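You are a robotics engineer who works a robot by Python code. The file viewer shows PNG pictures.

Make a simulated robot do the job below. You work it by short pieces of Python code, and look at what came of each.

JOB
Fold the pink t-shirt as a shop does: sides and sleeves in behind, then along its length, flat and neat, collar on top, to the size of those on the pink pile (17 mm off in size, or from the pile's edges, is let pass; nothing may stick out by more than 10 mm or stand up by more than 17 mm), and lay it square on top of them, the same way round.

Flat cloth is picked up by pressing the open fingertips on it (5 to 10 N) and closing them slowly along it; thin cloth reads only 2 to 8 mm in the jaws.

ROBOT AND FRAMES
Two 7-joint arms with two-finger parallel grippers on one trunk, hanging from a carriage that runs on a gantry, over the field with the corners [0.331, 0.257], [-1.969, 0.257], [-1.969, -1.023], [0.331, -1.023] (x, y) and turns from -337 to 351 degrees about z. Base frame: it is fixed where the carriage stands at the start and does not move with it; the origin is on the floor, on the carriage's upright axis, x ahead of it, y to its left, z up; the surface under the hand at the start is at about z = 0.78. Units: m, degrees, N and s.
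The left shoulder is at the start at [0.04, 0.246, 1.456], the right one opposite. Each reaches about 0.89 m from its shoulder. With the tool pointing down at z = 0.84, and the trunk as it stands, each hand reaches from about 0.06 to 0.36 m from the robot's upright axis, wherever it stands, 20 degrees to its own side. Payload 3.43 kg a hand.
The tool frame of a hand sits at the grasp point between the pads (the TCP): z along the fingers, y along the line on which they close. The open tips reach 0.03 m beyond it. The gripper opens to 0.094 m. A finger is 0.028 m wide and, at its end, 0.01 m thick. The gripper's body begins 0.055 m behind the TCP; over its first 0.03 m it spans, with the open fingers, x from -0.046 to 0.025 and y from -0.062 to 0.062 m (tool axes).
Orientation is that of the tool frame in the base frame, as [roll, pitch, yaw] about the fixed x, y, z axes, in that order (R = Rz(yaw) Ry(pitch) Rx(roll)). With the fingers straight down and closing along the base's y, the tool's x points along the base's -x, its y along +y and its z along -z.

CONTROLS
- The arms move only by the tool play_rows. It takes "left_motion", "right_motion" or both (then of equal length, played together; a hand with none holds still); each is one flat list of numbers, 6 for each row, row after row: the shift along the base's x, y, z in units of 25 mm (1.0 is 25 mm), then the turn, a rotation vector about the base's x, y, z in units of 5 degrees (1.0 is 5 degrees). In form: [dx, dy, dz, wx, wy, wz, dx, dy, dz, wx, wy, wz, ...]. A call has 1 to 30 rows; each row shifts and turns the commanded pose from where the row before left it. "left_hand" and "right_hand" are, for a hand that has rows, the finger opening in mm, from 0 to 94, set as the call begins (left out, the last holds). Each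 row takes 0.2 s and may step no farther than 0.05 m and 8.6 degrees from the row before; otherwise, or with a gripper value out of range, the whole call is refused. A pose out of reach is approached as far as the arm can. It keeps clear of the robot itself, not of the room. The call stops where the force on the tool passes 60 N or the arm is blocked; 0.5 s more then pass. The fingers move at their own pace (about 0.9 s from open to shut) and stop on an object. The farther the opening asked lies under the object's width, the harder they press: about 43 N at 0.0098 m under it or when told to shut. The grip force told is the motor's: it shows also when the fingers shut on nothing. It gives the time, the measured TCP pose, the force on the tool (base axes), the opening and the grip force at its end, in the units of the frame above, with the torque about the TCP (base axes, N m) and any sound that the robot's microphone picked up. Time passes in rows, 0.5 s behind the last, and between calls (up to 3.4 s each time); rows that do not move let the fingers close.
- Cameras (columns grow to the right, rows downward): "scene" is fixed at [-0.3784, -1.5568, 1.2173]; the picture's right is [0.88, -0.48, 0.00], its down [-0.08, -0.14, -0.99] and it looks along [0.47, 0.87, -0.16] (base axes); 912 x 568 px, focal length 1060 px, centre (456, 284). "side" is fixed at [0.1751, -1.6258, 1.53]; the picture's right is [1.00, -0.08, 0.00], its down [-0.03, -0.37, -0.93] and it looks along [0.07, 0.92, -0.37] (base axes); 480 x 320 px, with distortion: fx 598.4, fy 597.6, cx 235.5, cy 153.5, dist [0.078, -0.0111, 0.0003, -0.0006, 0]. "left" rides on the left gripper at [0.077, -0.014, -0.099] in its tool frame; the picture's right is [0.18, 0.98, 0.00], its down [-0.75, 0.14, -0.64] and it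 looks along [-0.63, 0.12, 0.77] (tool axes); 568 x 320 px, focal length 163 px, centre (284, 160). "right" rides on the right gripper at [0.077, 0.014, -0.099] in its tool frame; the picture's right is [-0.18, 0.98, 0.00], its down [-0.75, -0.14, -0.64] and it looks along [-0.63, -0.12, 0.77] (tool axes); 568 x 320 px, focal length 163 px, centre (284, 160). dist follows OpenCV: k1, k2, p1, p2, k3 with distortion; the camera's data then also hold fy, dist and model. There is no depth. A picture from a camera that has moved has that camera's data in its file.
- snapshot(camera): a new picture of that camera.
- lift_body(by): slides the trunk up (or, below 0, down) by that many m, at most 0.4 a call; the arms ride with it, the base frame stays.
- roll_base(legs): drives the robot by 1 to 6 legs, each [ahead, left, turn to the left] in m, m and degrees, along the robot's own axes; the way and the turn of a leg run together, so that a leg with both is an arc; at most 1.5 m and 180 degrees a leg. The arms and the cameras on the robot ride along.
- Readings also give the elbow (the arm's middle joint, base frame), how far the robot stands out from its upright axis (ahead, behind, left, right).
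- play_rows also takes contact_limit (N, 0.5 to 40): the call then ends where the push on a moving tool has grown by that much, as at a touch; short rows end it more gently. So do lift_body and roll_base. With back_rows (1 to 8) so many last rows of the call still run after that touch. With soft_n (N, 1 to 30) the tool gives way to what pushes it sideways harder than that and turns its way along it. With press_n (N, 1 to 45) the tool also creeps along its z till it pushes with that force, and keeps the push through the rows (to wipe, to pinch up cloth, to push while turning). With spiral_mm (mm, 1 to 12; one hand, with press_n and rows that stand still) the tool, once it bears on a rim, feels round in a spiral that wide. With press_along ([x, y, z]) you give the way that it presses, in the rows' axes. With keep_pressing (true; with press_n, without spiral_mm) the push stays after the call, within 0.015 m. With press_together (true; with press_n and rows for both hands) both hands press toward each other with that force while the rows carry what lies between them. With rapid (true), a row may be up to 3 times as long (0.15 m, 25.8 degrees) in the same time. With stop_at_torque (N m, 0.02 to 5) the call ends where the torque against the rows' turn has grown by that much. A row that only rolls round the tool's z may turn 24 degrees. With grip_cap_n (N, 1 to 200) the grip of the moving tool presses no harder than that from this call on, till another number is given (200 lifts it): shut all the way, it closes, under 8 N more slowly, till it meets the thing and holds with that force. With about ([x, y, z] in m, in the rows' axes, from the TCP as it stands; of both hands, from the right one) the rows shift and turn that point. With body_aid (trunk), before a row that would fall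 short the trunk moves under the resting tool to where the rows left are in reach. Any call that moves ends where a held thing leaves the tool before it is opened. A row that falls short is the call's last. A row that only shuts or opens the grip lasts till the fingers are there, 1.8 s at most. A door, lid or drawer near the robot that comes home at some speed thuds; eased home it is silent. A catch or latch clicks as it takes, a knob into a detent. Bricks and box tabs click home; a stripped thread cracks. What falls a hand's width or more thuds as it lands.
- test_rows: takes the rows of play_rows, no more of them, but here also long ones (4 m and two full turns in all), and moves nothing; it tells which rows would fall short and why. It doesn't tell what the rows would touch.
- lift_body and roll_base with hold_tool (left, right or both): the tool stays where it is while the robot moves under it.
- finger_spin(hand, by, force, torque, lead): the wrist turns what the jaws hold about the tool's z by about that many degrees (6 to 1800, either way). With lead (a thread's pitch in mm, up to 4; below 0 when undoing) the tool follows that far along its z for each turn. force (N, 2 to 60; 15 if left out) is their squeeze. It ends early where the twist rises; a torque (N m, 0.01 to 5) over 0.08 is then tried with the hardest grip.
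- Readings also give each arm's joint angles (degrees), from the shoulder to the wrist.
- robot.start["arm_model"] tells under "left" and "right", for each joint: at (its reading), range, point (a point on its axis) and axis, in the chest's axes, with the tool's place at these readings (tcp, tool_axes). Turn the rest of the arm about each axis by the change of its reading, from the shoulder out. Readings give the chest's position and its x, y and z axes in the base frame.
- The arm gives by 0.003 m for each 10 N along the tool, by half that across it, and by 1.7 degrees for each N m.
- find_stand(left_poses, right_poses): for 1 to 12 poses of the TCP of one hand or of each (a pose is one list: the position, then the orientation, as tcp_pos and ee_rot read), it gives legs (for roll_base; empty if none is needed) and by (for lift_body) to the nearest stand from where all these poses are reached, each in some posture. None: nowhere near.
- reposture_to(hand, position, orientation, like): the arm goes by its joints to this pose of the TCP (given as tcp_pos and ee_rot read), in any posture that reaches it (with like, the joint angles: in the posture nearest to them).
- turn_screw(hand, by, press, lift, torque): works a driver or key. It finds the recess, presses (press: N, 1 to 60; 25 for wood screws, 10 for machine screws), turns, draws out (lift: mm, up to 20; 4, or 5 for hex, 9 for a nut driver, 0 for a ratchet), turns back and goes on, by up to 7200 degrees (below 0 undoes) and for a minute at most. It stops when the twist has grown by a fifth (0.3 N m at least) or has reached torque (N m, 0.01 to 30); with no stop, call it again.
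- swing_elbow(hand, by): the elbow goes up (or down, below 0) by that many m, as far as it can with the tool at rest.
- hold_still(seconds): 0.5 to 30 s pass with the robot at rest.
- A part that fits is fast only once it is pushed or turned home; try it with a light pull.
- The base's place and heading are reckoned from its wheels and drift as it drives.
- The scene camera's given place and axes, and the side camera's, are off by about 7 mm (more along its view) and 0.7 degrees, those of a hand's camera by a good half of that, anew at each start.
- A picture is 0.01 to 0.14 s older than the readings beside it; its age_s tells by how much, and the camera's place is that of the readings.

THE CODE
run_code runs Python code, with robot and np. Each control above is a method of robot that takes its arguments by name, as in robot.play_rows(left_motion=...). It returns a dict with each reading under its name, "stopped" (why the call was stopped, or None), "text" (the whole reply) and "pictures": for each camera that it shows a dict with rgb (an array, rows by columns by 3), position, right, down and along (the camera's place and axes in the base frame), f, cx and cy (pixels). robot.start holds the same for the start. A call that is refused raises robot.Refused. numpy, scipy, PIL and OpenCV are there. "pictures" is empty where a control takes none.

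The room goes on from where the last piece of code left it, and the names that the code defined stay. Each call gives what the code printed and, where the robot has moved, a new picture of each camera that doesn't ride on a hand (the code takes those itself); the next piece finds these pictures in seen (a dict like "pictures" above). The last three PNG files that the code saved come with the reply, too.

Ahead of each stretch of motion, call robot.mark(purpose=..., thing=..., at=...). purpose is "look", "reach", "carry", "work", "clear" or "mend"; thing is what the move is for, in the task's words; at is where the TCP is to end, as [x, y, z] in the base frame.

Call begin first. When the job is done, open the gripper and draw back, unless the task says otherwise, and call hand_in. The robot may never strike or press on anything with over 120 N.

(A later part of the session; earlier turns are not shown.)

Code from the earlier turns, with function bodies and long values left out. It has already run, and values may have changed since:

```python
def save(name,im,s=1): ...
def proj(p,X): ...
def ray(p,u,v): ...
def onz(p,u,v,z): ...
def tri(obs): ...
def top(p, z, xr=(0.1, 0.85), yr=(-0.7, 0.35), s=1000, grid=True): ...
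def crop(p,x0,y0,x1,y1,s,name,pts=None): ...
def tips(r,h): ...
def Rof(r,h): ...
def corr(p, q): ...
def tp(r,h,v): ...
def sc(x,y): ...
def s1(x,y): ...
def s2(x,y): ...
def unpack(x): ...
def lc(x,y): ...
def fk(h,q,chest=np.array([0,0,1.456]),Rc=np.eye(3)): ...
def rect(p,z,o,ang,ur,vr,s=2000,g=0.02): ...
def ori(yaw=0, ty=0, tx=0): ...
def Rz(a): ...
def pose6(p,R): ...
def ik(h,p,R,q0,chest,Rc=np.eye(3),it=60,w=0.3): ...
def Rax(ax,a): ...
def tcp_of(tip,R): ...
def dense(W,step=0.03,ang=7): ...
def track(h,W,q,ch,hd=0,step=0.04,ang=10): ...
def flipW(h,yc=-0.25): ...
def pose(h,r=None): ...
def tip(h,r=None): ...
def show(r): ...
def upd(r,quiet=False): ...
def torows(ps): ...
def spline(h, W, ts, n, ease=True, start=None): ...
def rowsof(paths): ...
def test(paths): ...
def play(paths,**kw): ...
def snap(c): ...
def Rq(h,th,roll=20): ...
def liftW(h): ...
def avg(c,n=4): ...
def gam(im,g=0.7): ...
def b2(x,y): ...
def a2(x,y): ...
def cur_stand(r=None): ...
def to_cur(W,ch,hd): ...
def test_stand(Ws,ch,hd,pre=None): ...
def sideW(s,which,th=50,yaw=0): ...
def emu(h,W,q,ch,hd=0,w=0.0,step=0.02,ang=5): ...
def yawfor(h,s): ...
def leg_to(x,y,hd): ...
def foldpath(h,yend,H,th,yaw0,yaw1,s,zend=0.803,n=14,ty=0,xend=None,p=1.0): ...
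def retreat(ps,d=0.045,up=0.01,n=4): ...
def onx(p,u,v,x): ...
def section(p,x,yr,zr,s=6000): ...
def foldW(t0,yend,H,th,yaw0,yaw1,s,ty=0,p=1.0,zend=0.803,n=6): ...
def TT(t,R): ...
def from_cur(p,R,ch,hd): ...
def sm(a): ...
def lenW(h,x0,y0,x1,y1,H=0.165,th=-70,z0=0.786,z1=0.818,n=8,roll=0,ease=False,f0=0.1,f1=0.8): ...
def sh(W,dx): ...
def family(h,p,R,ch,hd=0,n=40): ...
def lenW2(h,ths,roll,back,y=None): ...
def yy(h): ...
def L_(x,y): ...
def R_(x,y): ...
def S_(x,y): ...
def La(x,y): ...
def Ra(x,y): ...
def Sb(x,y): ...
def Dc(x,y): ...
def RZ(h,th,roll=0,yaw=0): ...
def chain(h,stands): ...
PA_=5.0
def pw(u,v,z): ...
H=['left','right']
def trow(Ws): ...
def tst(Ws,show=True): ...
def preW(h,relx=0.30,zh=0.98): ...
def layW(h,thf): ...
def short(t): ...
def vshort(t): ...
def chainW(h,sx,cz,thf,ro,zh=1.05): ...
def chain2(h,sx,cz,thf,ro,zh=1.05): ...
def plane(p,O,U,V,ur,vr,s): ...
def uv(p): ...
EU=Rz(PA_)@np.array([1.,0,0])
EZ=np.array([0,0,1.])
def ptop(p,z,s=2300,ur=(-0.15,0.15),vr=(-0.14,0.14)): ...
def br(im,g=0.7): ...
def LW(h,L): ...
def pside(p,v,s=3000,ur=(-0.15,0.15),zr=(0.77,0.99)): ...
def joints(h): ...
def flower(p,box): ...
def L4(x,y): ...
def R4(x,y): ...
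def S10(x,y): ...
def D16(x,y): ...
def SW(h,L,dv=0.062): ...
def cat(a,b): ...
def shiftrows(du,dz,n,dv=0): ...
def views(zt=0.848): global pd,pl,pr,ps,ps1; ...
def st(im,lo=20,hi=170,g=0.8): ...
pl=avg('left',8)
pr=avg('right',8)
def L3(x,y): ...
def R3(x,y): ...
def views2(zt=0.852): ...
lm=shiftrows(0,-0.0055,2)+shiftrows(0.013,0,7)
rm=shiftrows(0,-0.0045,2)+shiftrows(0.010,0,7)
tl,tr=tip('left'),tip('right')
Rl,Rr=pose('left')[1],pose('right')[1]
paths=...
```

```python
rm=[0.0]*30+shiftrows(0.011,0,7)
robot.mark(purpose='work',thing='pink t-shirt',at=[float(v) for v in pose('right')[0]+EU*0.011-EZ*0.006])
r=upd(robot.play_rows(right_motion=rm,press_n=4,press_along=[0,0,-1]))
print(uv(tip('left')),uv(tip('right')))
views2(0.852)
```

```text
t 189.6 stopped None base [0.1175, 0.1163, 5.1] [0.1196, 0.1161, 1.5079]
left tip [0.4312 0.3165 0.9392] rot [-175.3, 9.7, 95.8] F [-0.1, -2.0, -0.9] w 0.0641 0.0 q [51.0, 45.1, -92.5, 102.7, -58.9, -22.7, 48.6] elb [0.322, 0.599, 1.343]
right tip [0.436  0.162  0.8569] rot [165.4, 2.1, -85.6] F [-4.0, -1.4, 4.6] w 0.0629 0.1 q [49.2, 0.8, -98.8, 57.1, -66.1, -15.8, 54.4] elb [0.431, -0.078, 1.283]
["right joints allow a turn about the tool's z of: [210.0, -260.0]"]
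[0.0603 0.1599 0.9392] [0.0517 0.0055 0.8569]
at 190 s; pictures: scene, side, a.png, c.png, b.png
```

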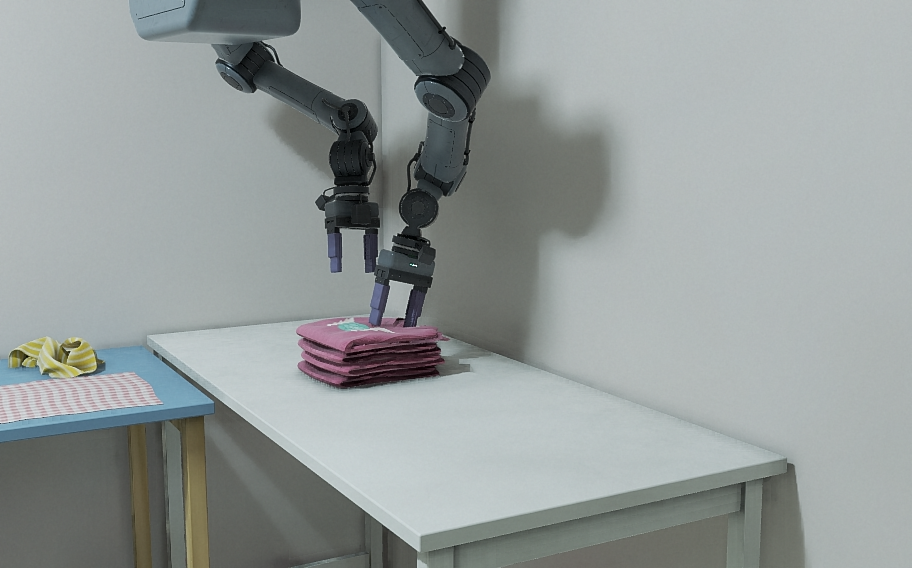

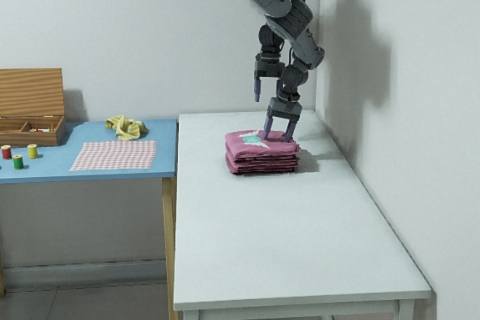

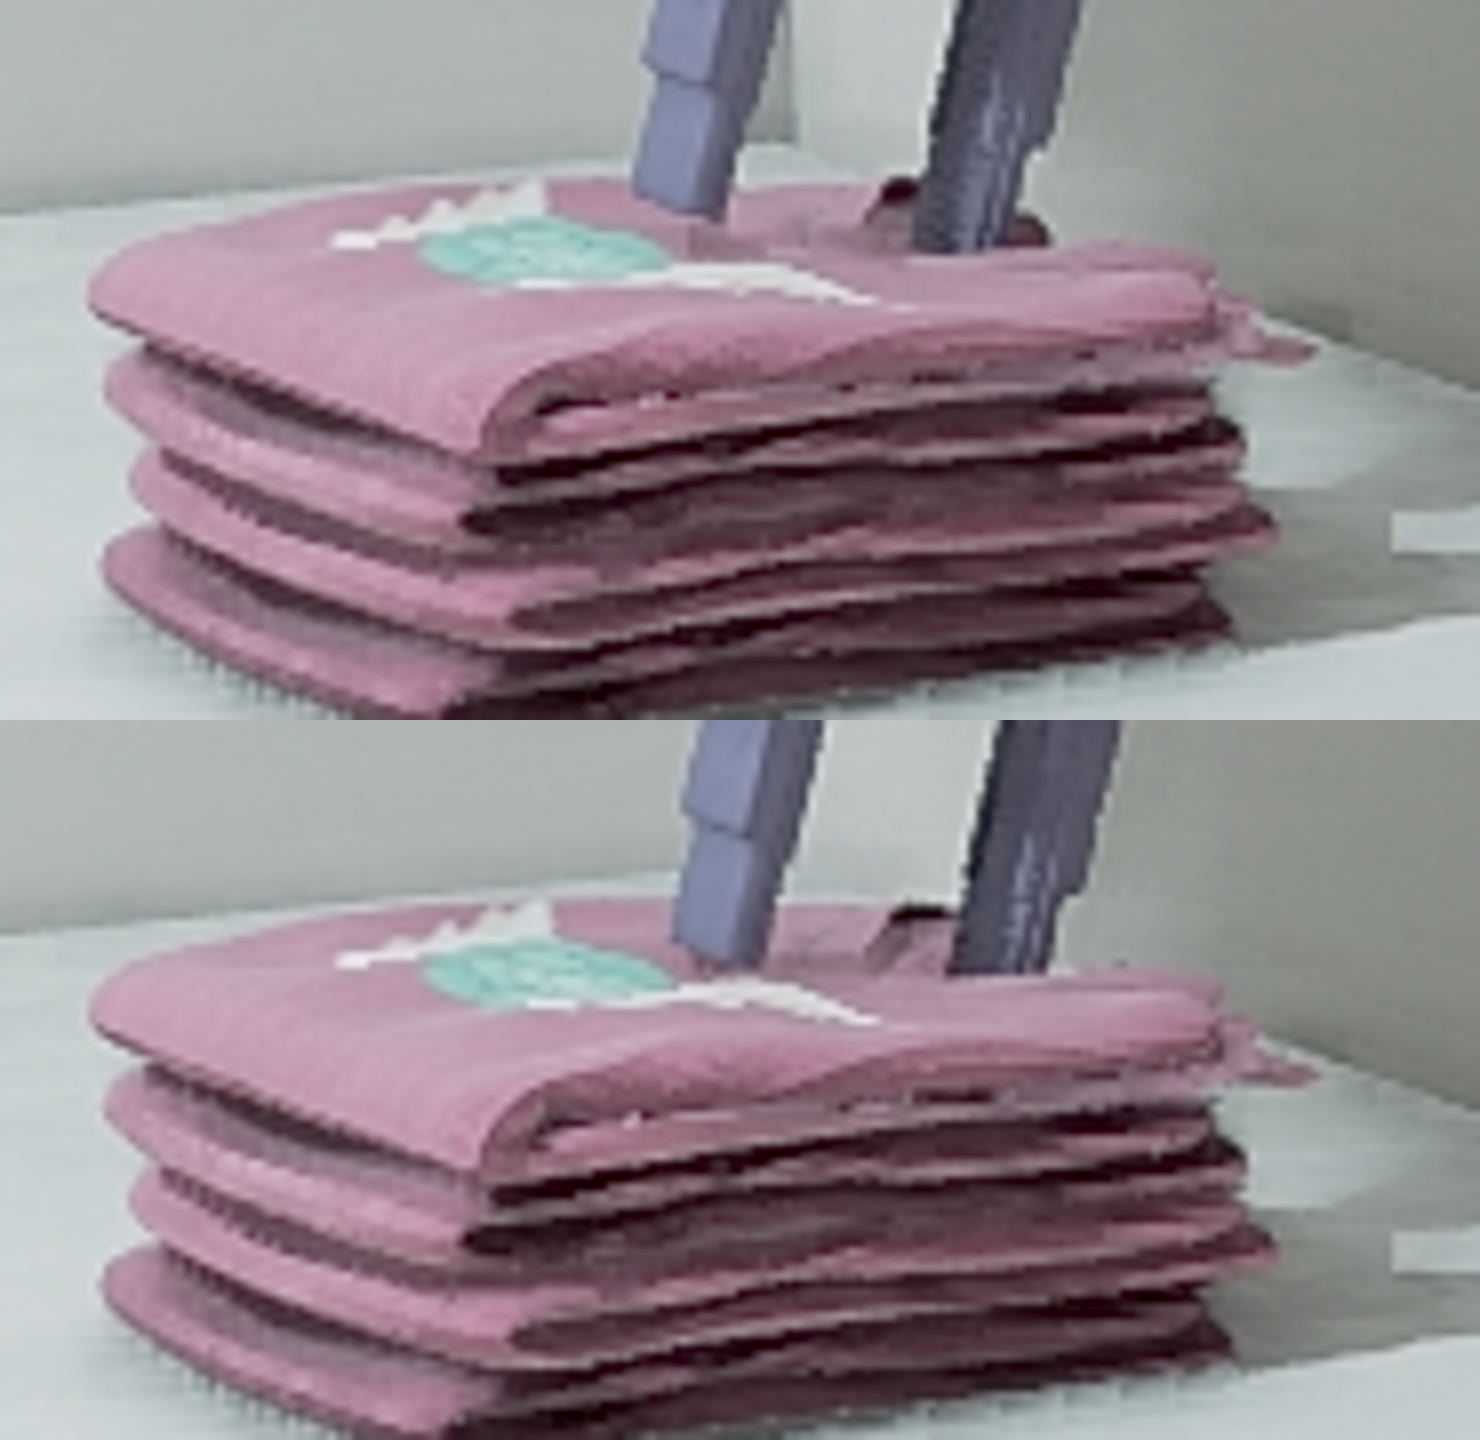

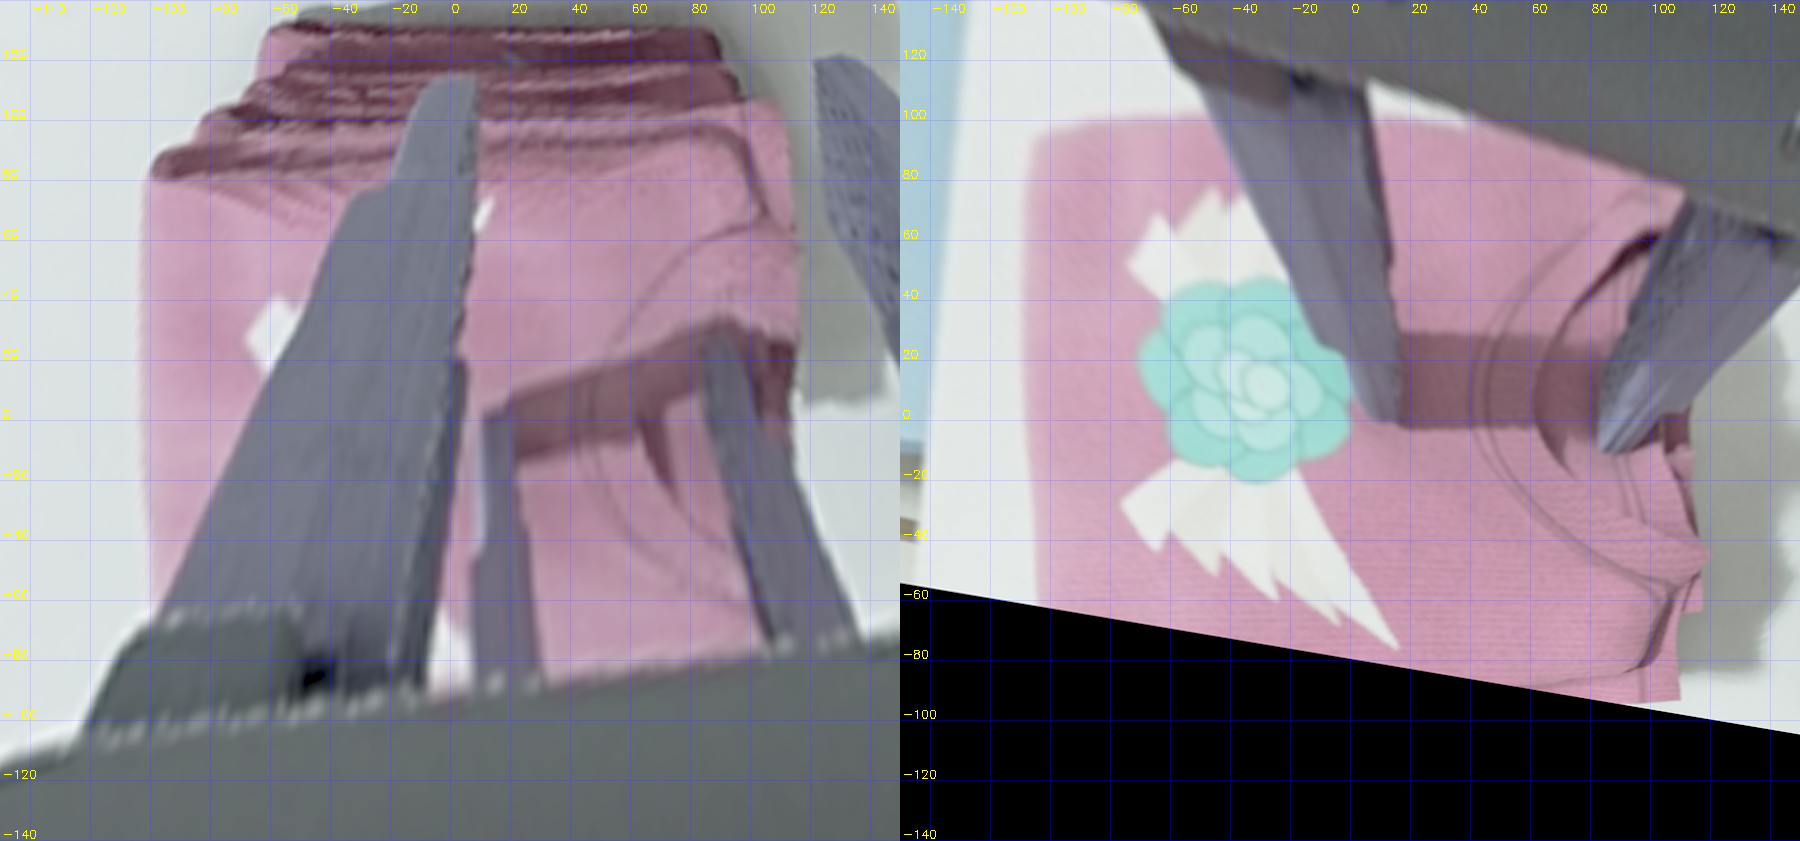

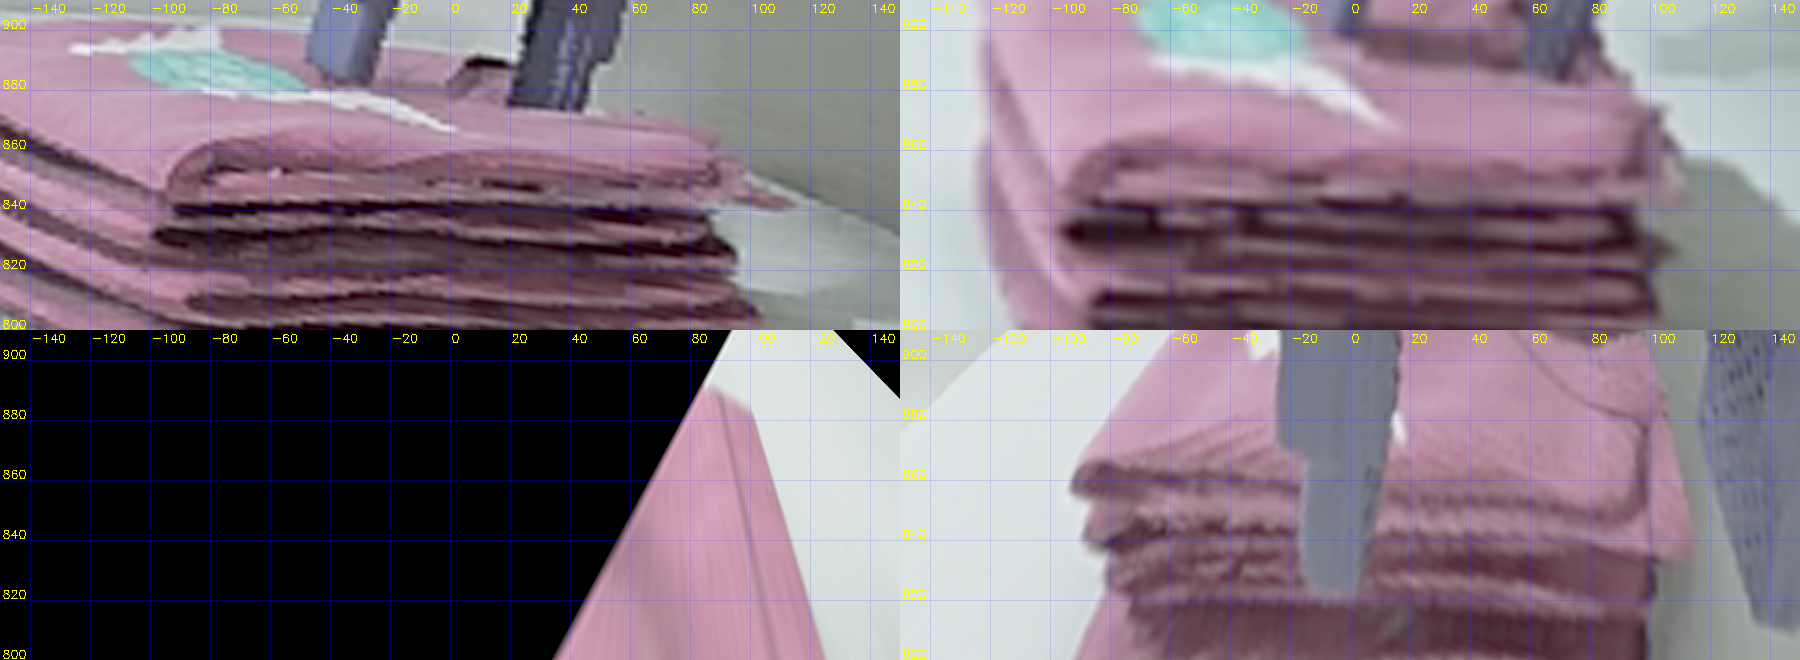

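```python
tr=tip('right'); Rr=pose('right')[1]
a=spline('right',[(tr+EU*0.0055-EZ*0.001,Rr)],[1],4)
b=spline('right',[(tr+EU*0.0055+EZ*0.030,Rr),(pw(0.055,-0.06,0.925),RZ('right',9,6,PA_)),(pw(0.05,-0.13,0.95),RZ('right',4,8,PA_))],[0.35,0.68,1],13,start=a[-1])
paths={'right':a+[a[-1]]+b[1:]}
if test(paths):
    robot.mark(purpose='work',thing='pink t-shirt',at=[float(v) for v in a[-1][0]])
    r=play({'right':a+[a[-1]]})
    robot.mark(purpose='clear',thing='pink t-shirt',at=[float(v) for v in b[-1][0]])
    r=play({'right':b},right_hand=64)
    print(uv(tip('left')),uv(tip('right')))
    views2(0.852)
```

```text
every row is in reach
t 191.3 stopped None base [0.1176, 0.1163, 5.1] [0.1196, 0.1161, 1.5079]
left tip [0.4312 0.3165 0.9392] rot [-175.3, 9.7, 95.8] F [-0.3, -1.6, -0.9] w 0.0641 0.0 q [51.0, 45.1, -92.5, 102.7, -59.0, -22.7, 48.6] elb [0.322, 0.599, 1.343]
right tip [0.4417 0.1626 0.8567] rot [165.4, 2.1, -85.5] F [-5.3, -0.2, 6.9] w 0.0627 0.0 q [49.5, 0.2, -98.7, 55.6, -66.1, -15.2, 53.5] elb [0.432, -0.075, 1.284]
["right joints allow a turn about the tool's z of: [200.0, -260.0]"]
t 194.2 stopped None base [0.1176, 0.1163, 5.1] [0.1198, 0.1161, 1.5076]
left tip [0.4317 0.3166 0.9396] rot [-175.3, 9.8, 95.8] F [-0.4, -1.4, -0.3] w 0.0641 0.1 q [51.1, 45.2, -92.5, 102.8, -59.0, -22.7, 48.6] elb [0.322, 0.6, 1.343]
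right tip [0.4482 0.0255 0.949 ] rot [175.6, 7.6, -85.2] F [-1.1, -0.5, -1.5] w 0.0636 0.0 q [53.2, 36.3, -94.2, 103.1, -64.1, -26.7, 58.6] elb [0.427, -0.2811, 1.331]
["right joints allow a turn about the tool's z of: [120.0, -250.0]"]
[0.0608 0.1599 0.9396] [ 0.0519 -0.1315  0.949 ]
at 194 s; pictures: scene, side, a.png, c.png, b.png
```

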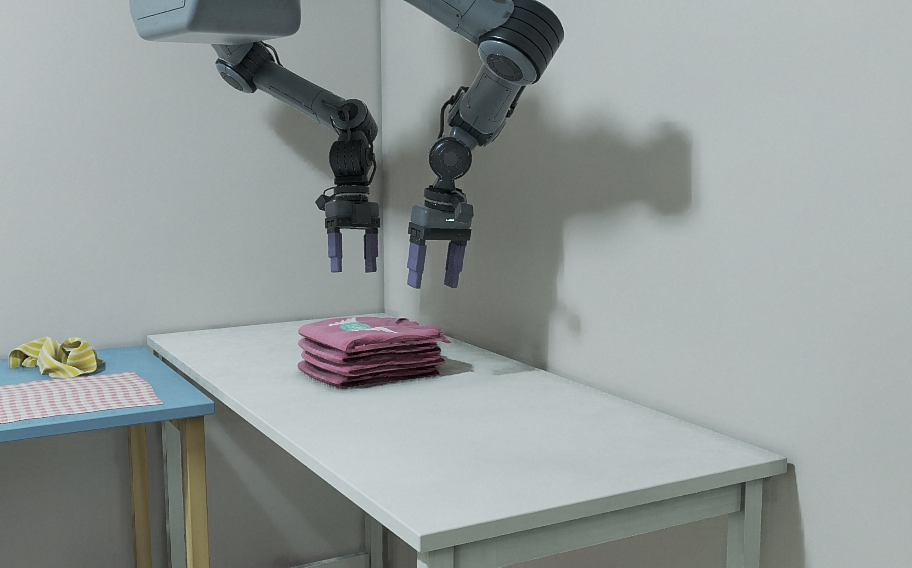

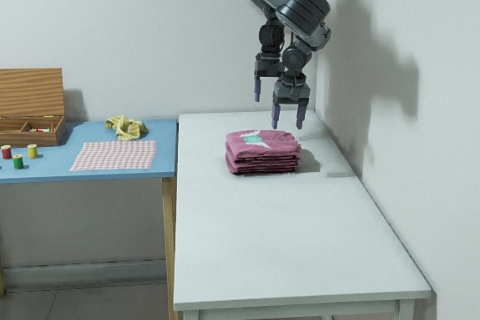

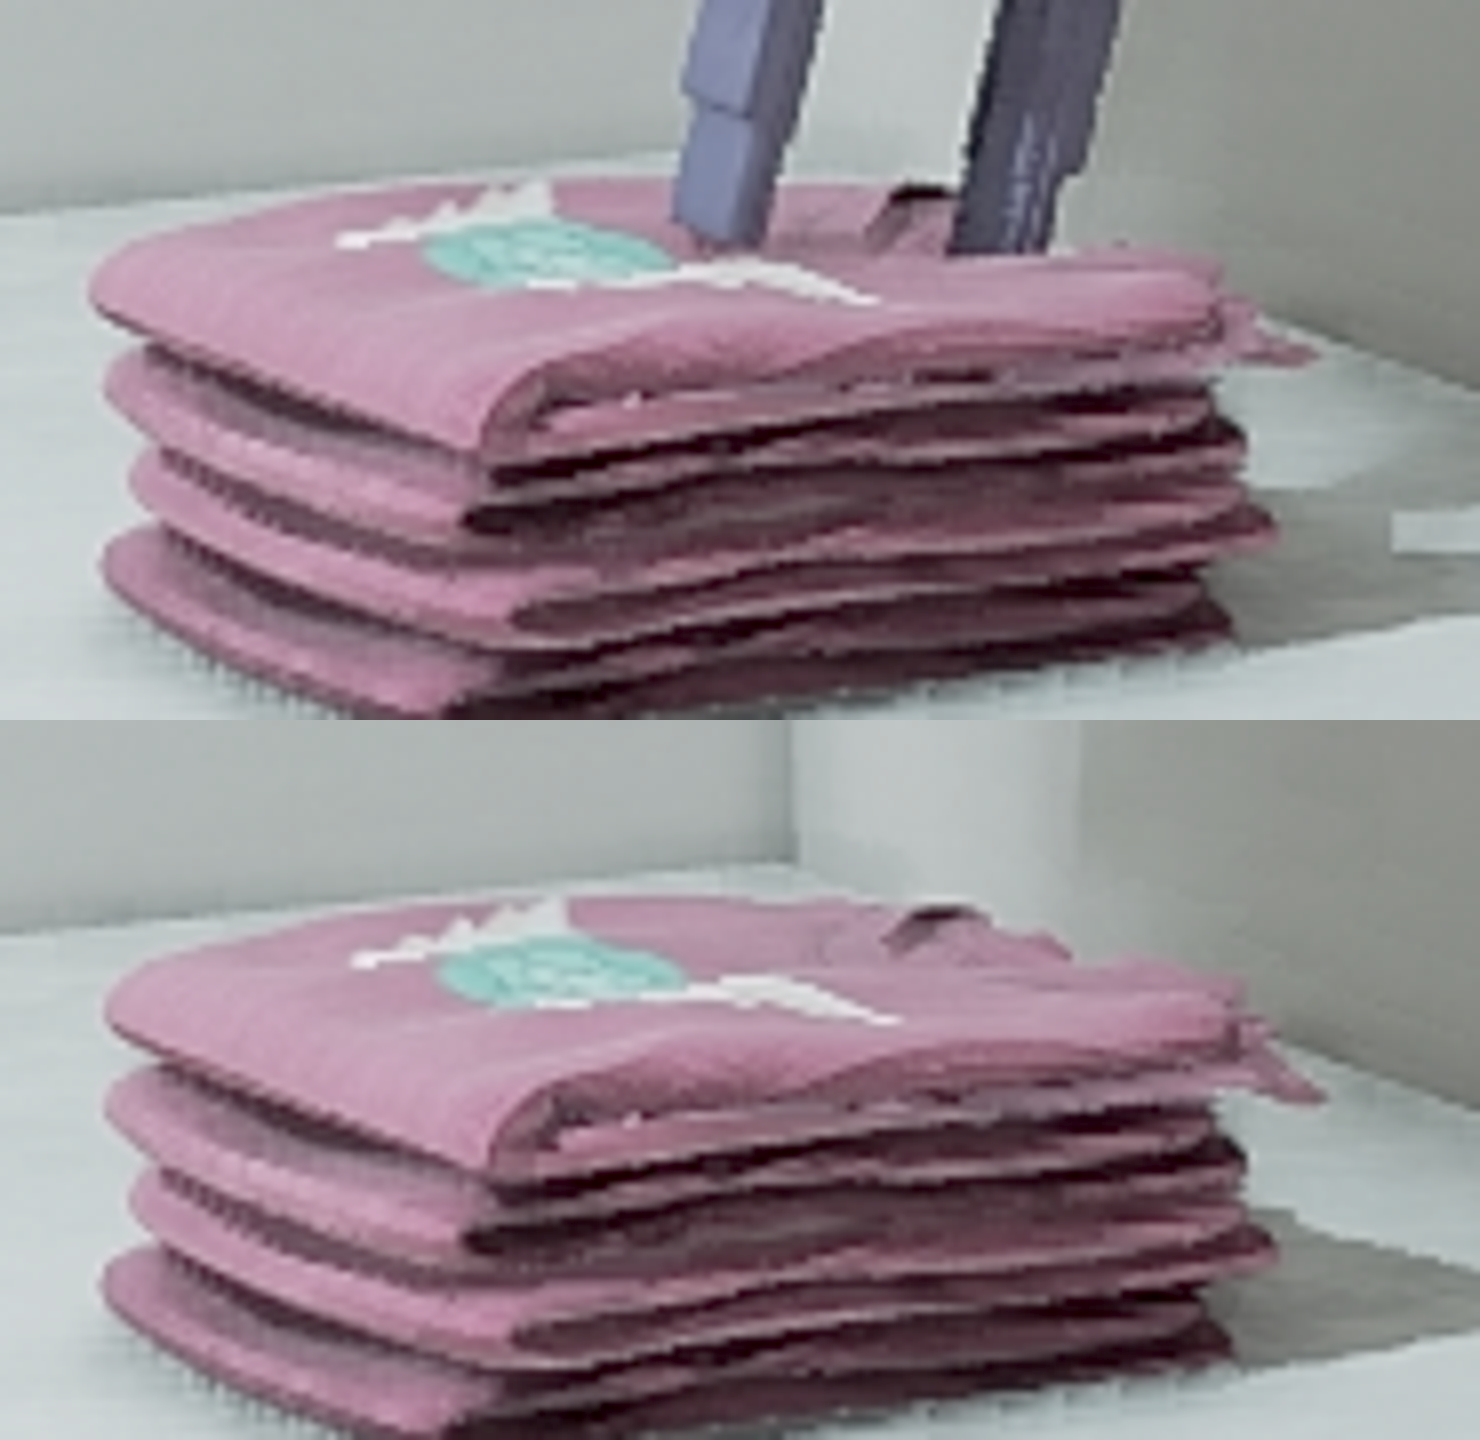

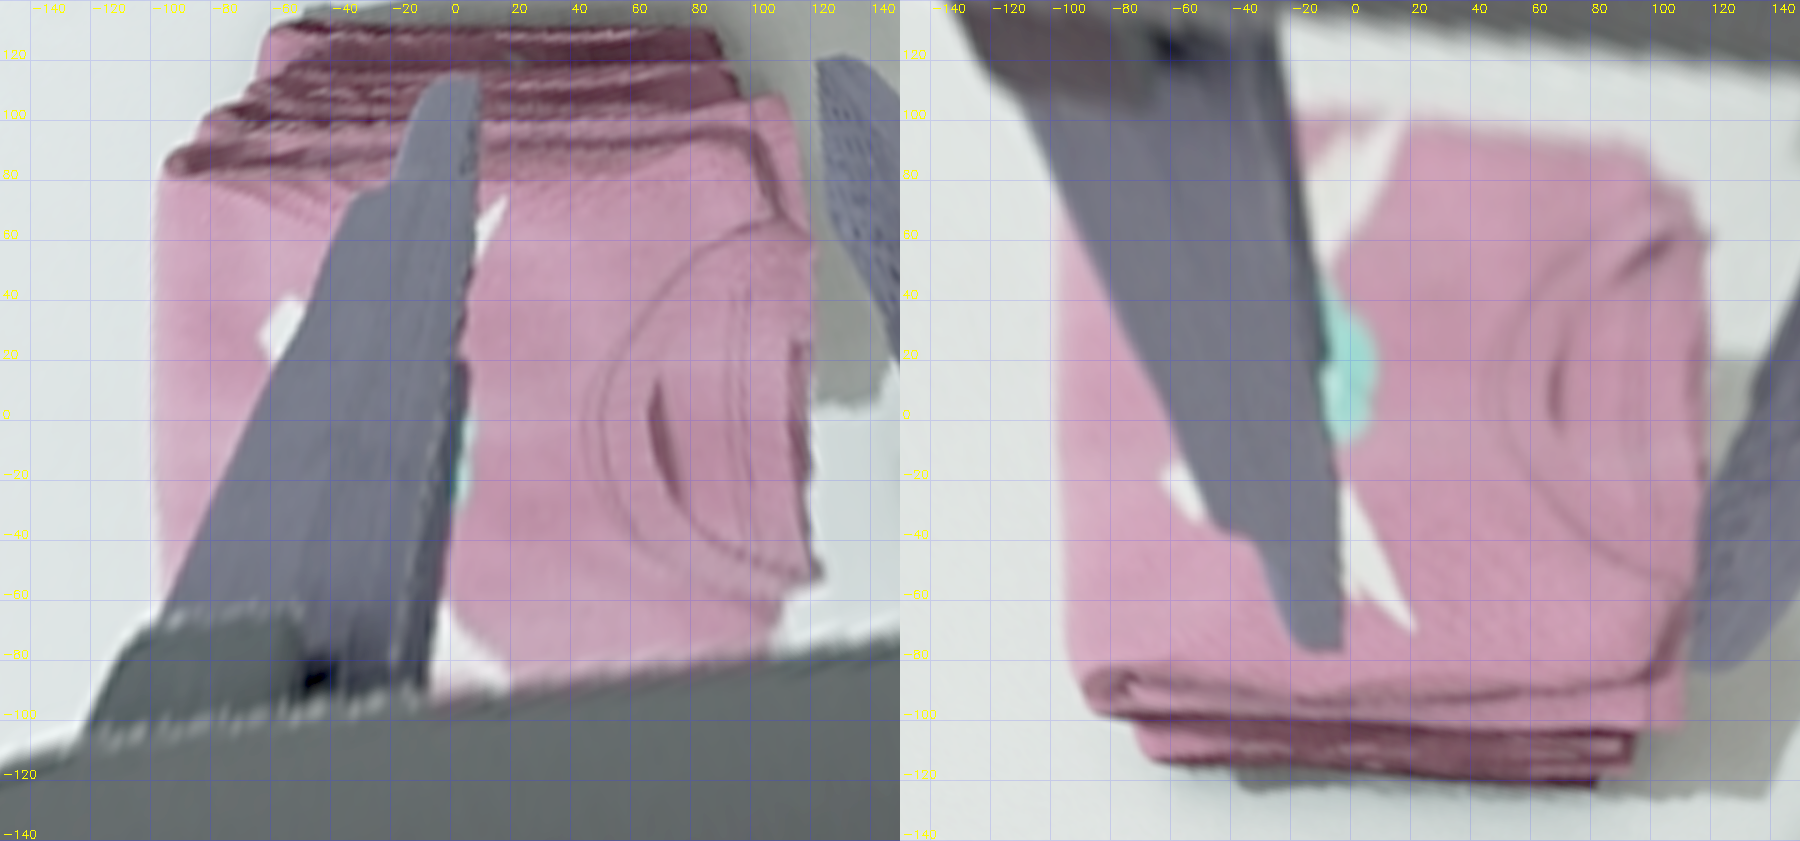

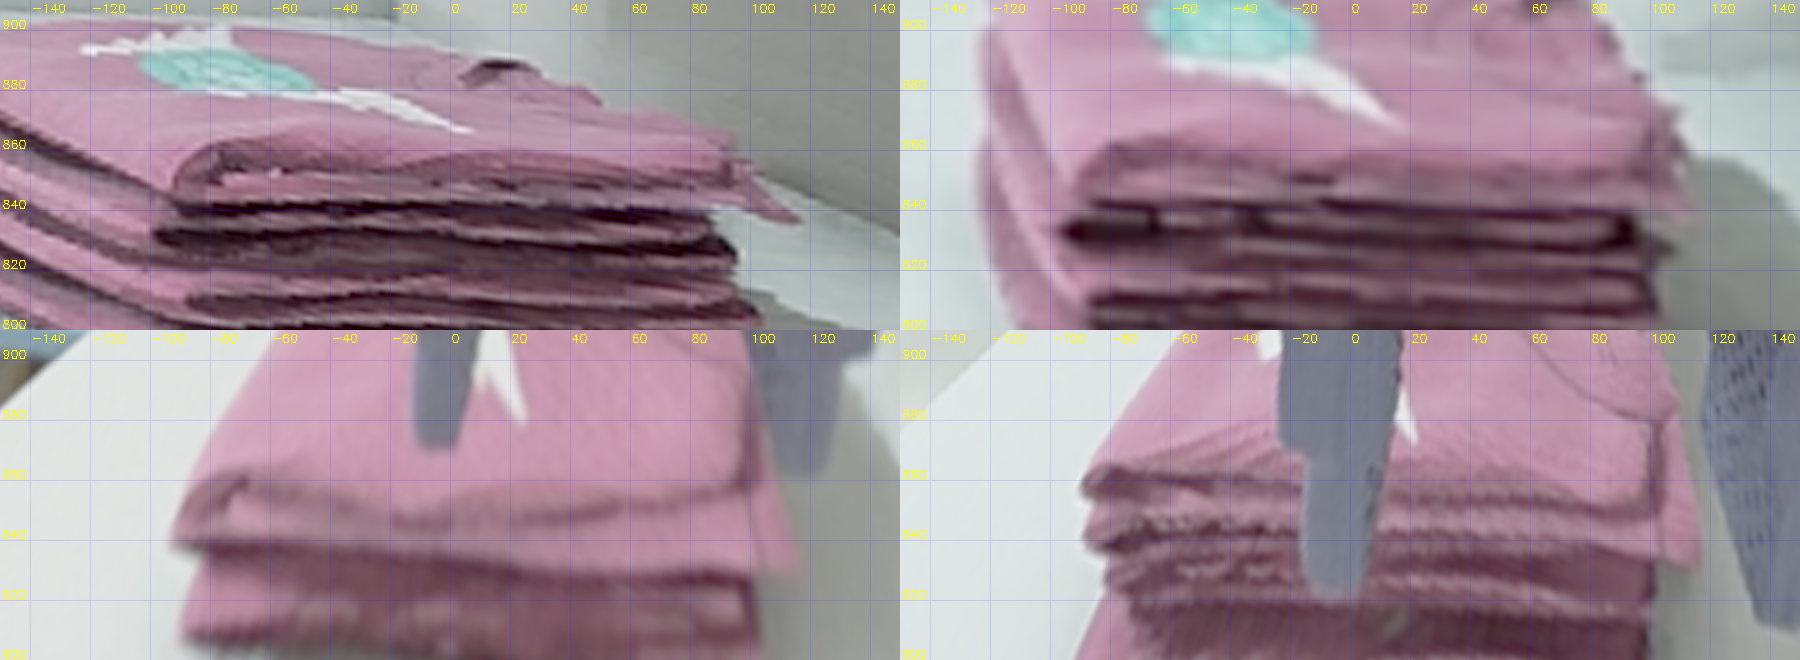

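```python
VQ={'left':0.056,'right':-0.052}
paths={h:spline(h,[(pw(-0.035,(VQ[h]*0.65+uv(tip(h))[1]*0.35),0.925),RZ(h,-8,7,PA_)),(pw(-0.090,VQ[h],0.888),RZ(h,-16,6,PA_))],[0.55,1],11) for h in H}
print(vshort(tst({h:[(pw(-0.035,VQ[h],0.925),RZ(h,-8,7,PA_)),(pw(-0.090,VQ[h],0.888),RZ(h,-16,6,PA_)),(pw(-0.088,VQ[h],0.847),RZ(h,-16,6,PA_)),(pw(-0.105,VQ[h],0.853),RZ(h,-16,6,PA_))] for h in H},False)['text']))
if test(paths):
    robot.mark(purpose='mend',thing='pink t-shirt',at=[float(v) for v in paths['right'][-1][0]])
    r=play(paths,left_hand=32,right_hand=32)
    print(uv(tip('left')),uv(tip('right')))
    views2(0.850)
    print(uv(pl['position']),uv(pr['position']))
```

```text
OK
every row is in reach
t 197.0 stopped None base [0.1176, 0.1163, 5.1] [0.1199, 0.1161, 1.5072]
left tip [0.2909 0.2003 0.8877] rot [164.0, 5.8, 93.2] F [1.3, -0.9, 0.7] w 0.0321 0.0 q [42.2, 29.3, -122.4, 111.8, -14.0, -68.0, 41.8] elb [0.321, 0.523, 1.267]
right tip [0.3    0.0928 0.888 ] rot [-163.7, 5.8, -83.6] F [1.0, 0.5, 1.8] w 0.0337 0.0 q [42.7, 22.5, -120.7, 108.7, -26.4, -69.1, 54.9] elb [0.396, -0.212, 1.259]
["left joints allow a turn about the tool's z of: [270.0, -270.0]", "right joints allow a turn about the tool's z of: [270.0, -280.0]"]
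[-0.0895  0.0563  0.8877] [-0.0898 -0.0515  0.888 ]
[-0.1395  0.1476  0.9968] [-0.1374 -0.1445  0.9998]
at 197 s; pictures: scene, side, a.png, c.png, b.png
```

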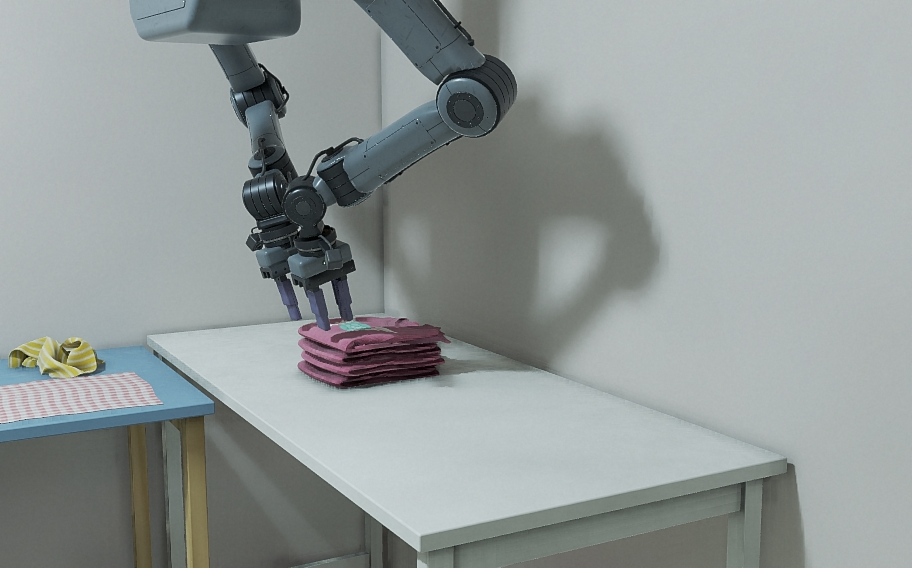

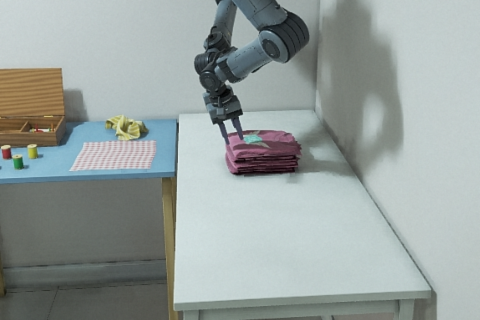

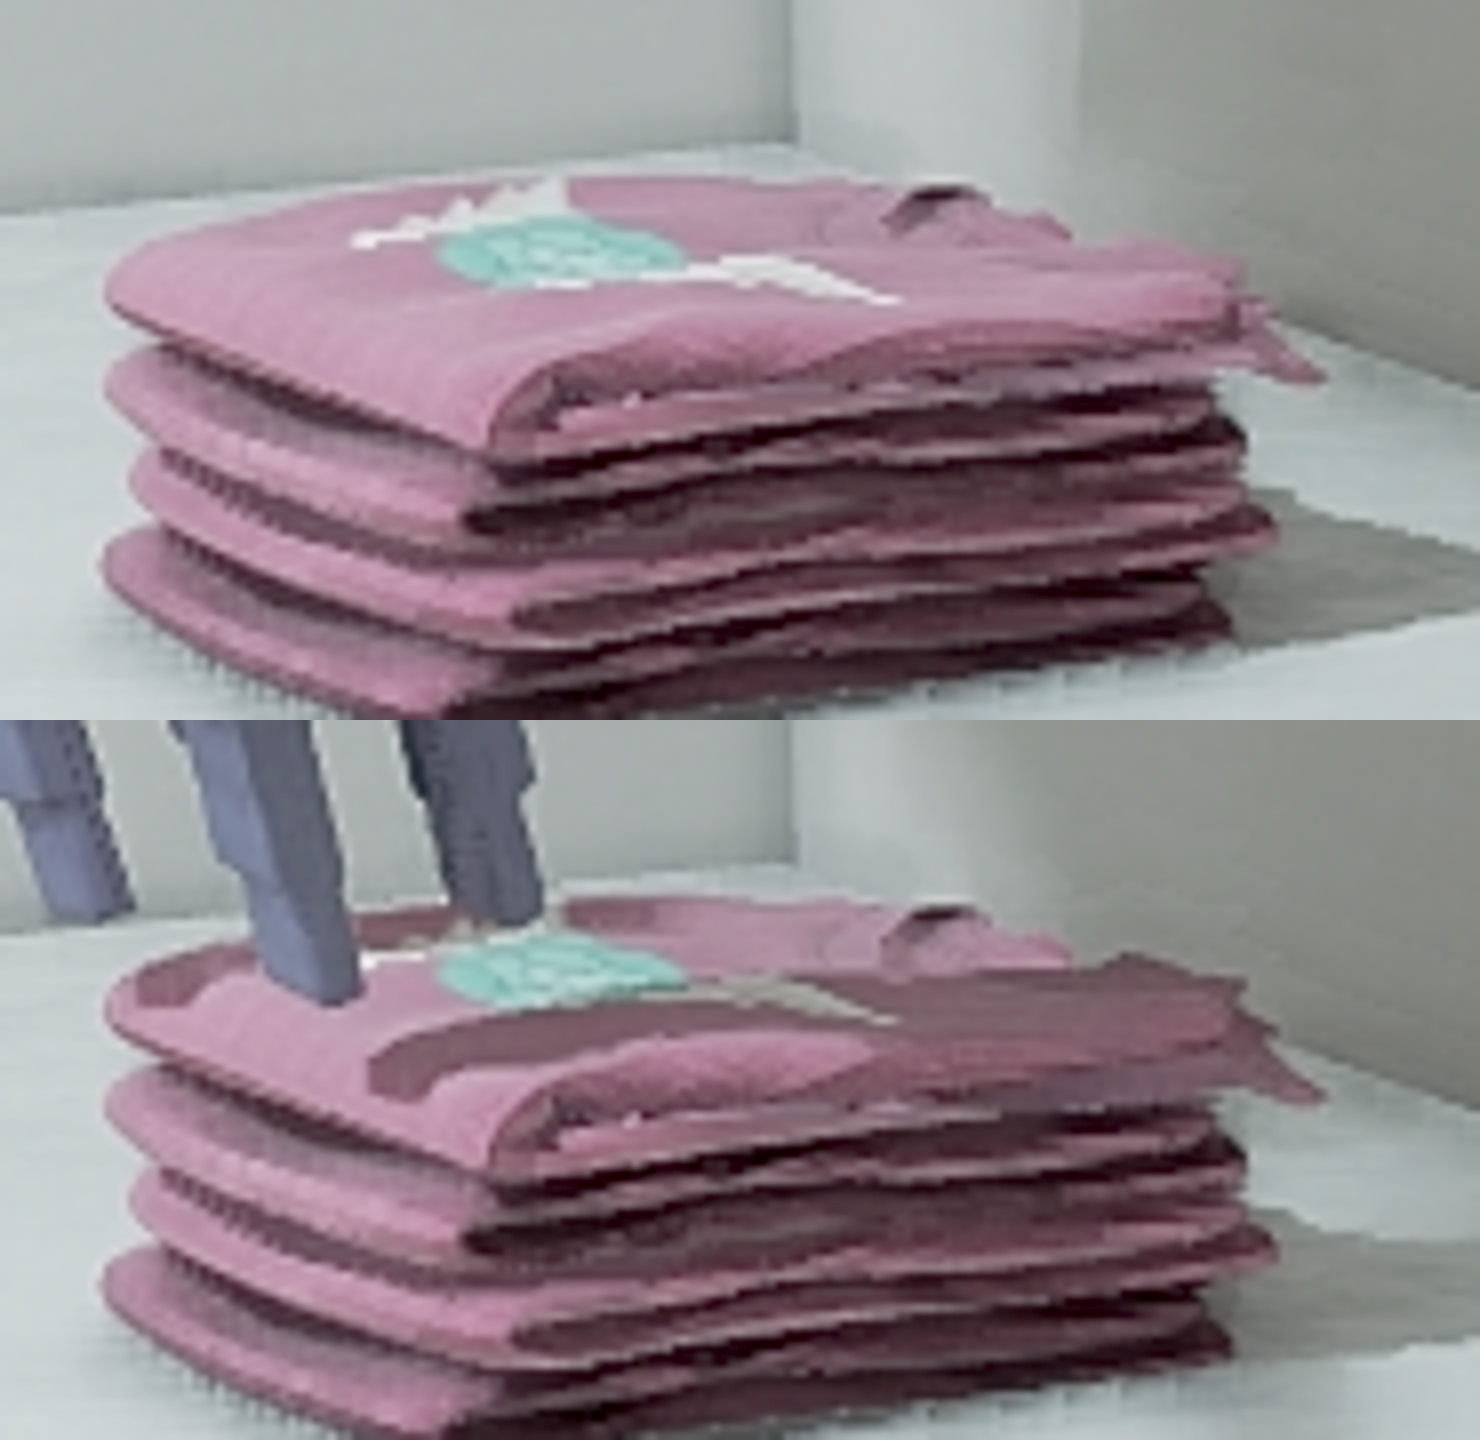

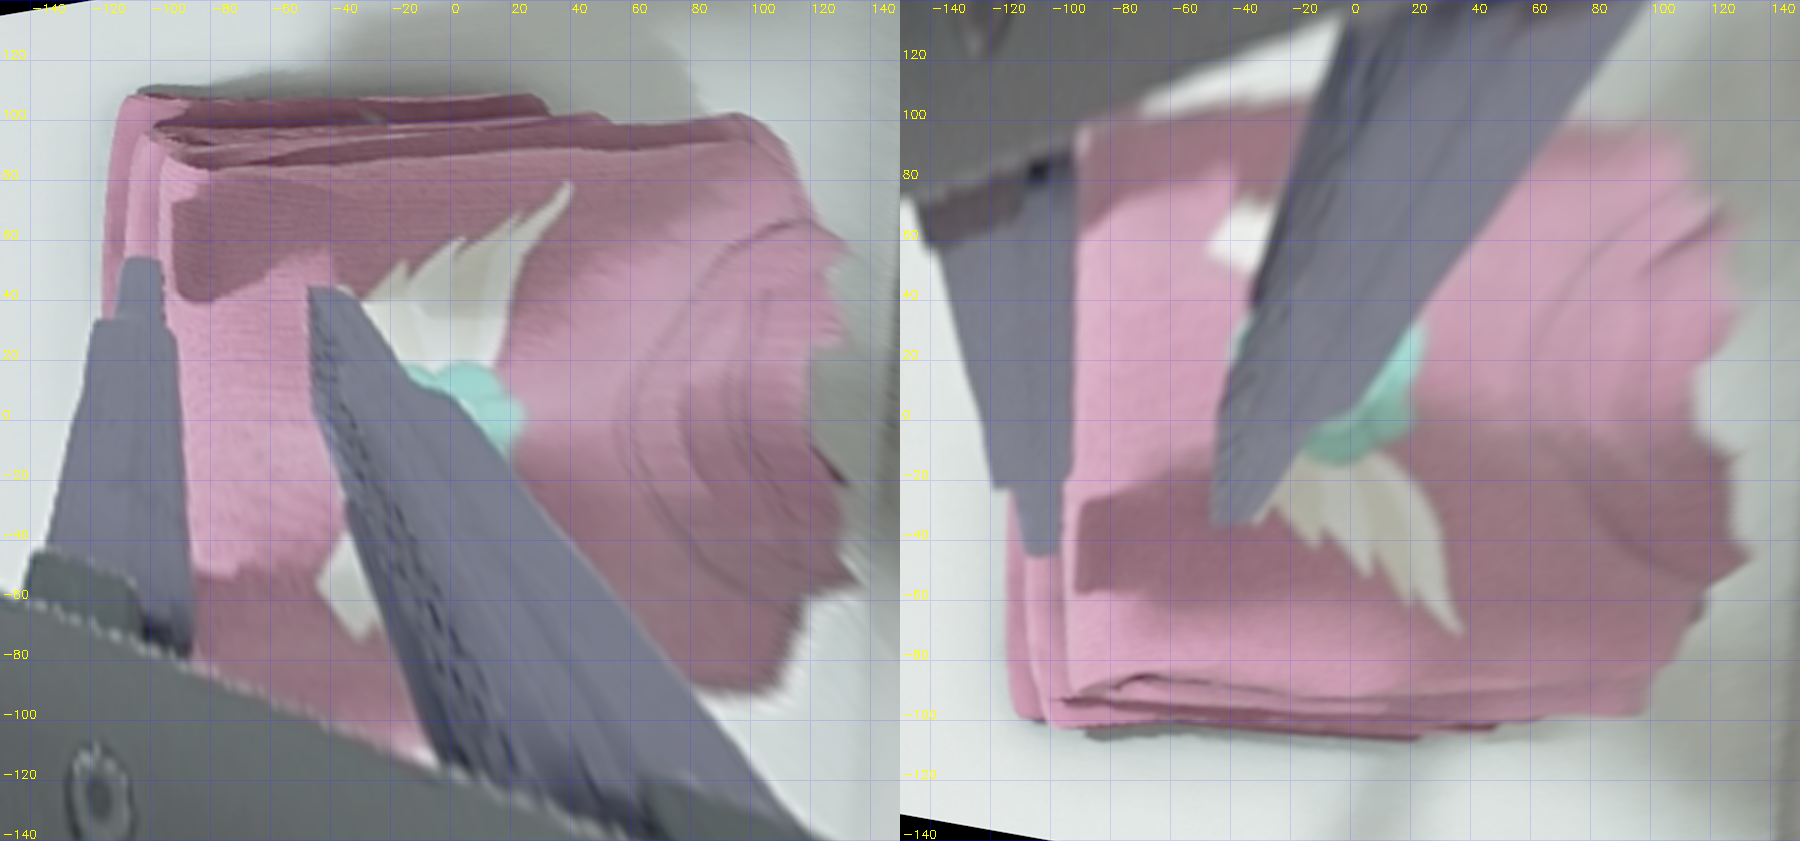

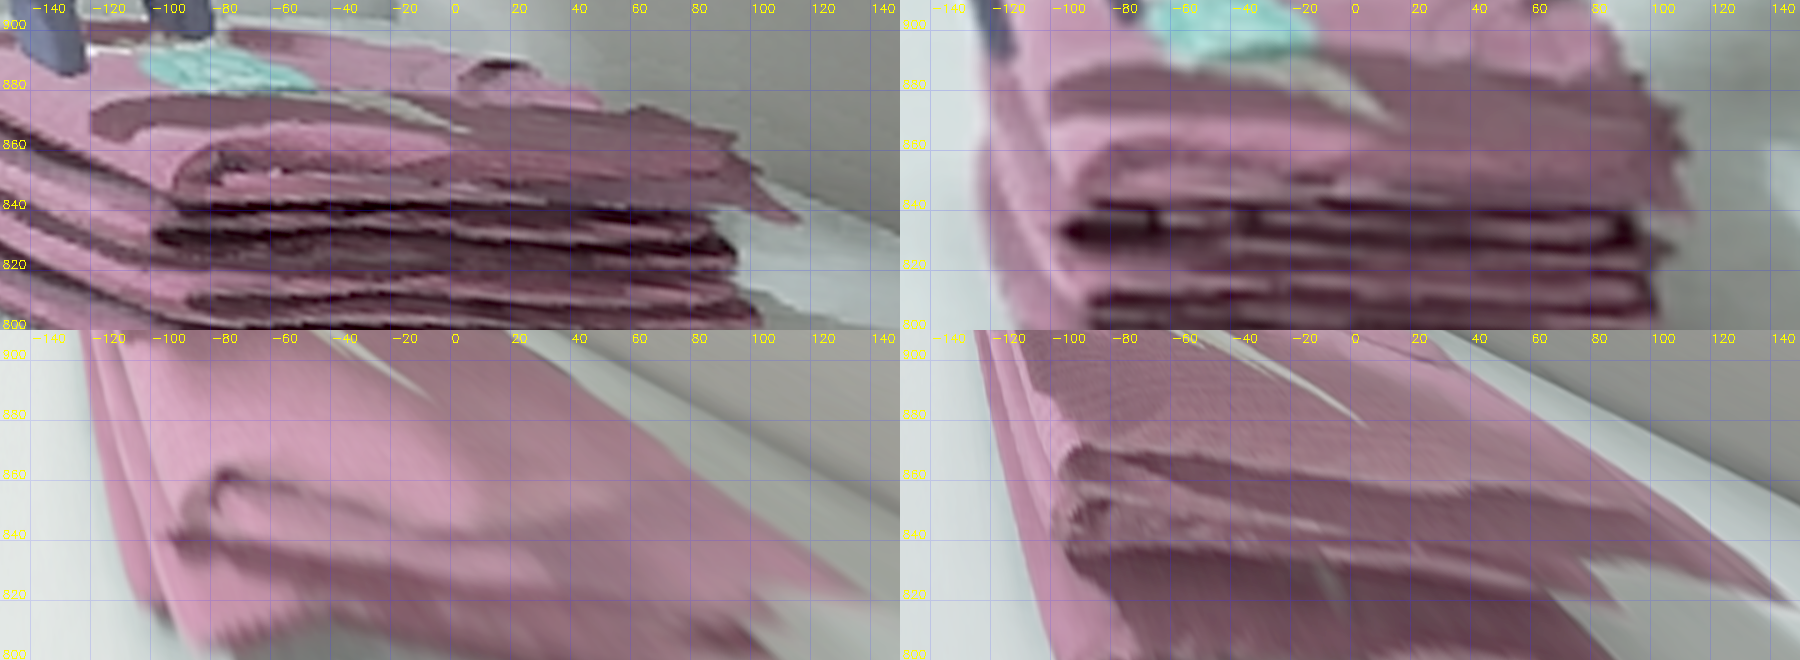

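```python
paths={h:spline(h,[(pw(-0.0875,VQ[h],0.866),RZ(h,-16,6,PA_)),(pw(-0.0855,VQ[h],0.8472),RZ(h,-16,6,PA_))],[0.5,1],7) for h in H}
if test(paths):
    robot.mark(purpose='reach',thing='pink t-shirt',at=[float(v) for v in paths['right'][-1][0]])
    r=play(paths)
    m=shiftrows(0.0085,0.0024,4)+[0.0]*18
    r=upd(robot.play_rows(left_motion=m,right_motion=m,left_hand=13,right_hand=13,grip_cap_n=6))
    print(uv(tip('left')),uv(tip('right')))
    views2(0.850)
    save('c.png',np.hstack([br(crop(pl,200,20,400,200,4.5,None),0.8),br(crop(pr,170,20,370,200,4.5,None),0.8)]))
```

```text
every row is in reach
t 198.9 stopped None base [0.1176, 0.1163, 5.1] [0.1198, 0.1161, 1.5083]
left tip [0.2938 0.2004 0.8485] rot [164.0, 5.8, 93.2] F [-0.3, -0.5, 3.7] w 0.0321 0.3 q [42.4, 25.2, -126.9, 103.6, -8.8, -63.1, 41.6] elb [0.328, 0.503, 1.261]
right tip [0.304  0.0932 0.8479] rot [-163.6, 5.8, -83.1] F [-1.5, 1.5, 5.2] w 0.0337 0.3 q [43.9, 18.3, -127.3, 100.7, -18.1, -63.6, 52.9] elb [0.402, -0.19, 1.258]
["left joints allow a turn about the tool's z of: [250.0, -270.0]", "right joints allow a turn about the tool's z of: [270.0, -260.0]"]
t 200.8 stopped None base [0.1176, 0.1163, 5.1] [0.1199, 0.116, 1.5083]
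left tip [0.3035 0.2007 0.8511] rot [164.0, 5.7, 93.4] F [-1.4, -0.8, 3.6] w 0.0131 5.1 q [42.2, 26.0, -124.8, 103.7, -11.0, -62.6, 41.7] elb [0.327, 0.507, 1.263]
right tip [0.3134 0.0943 0.8505] rot [-163.7, 6.0, -83.1] F [-0.8, 0.2, 4.2] w 0.0145 4.2 q [44.4, 19.0, -126.1, 100.8, -19.2, -62.8, 52.7] elb [0.404, -0.193, 1.26]
["left joints allow a turn about the tool's z of: [250.0, -270.0]", "right joints allow a turn about the tool's z of: [270.0, -260.0]"]
[-0.0769  0.0556  0.8511] [-0.0764 -0.0512  0.8505]
at 208 s; pictures: scene, side, a.png, b.png, c.png
```

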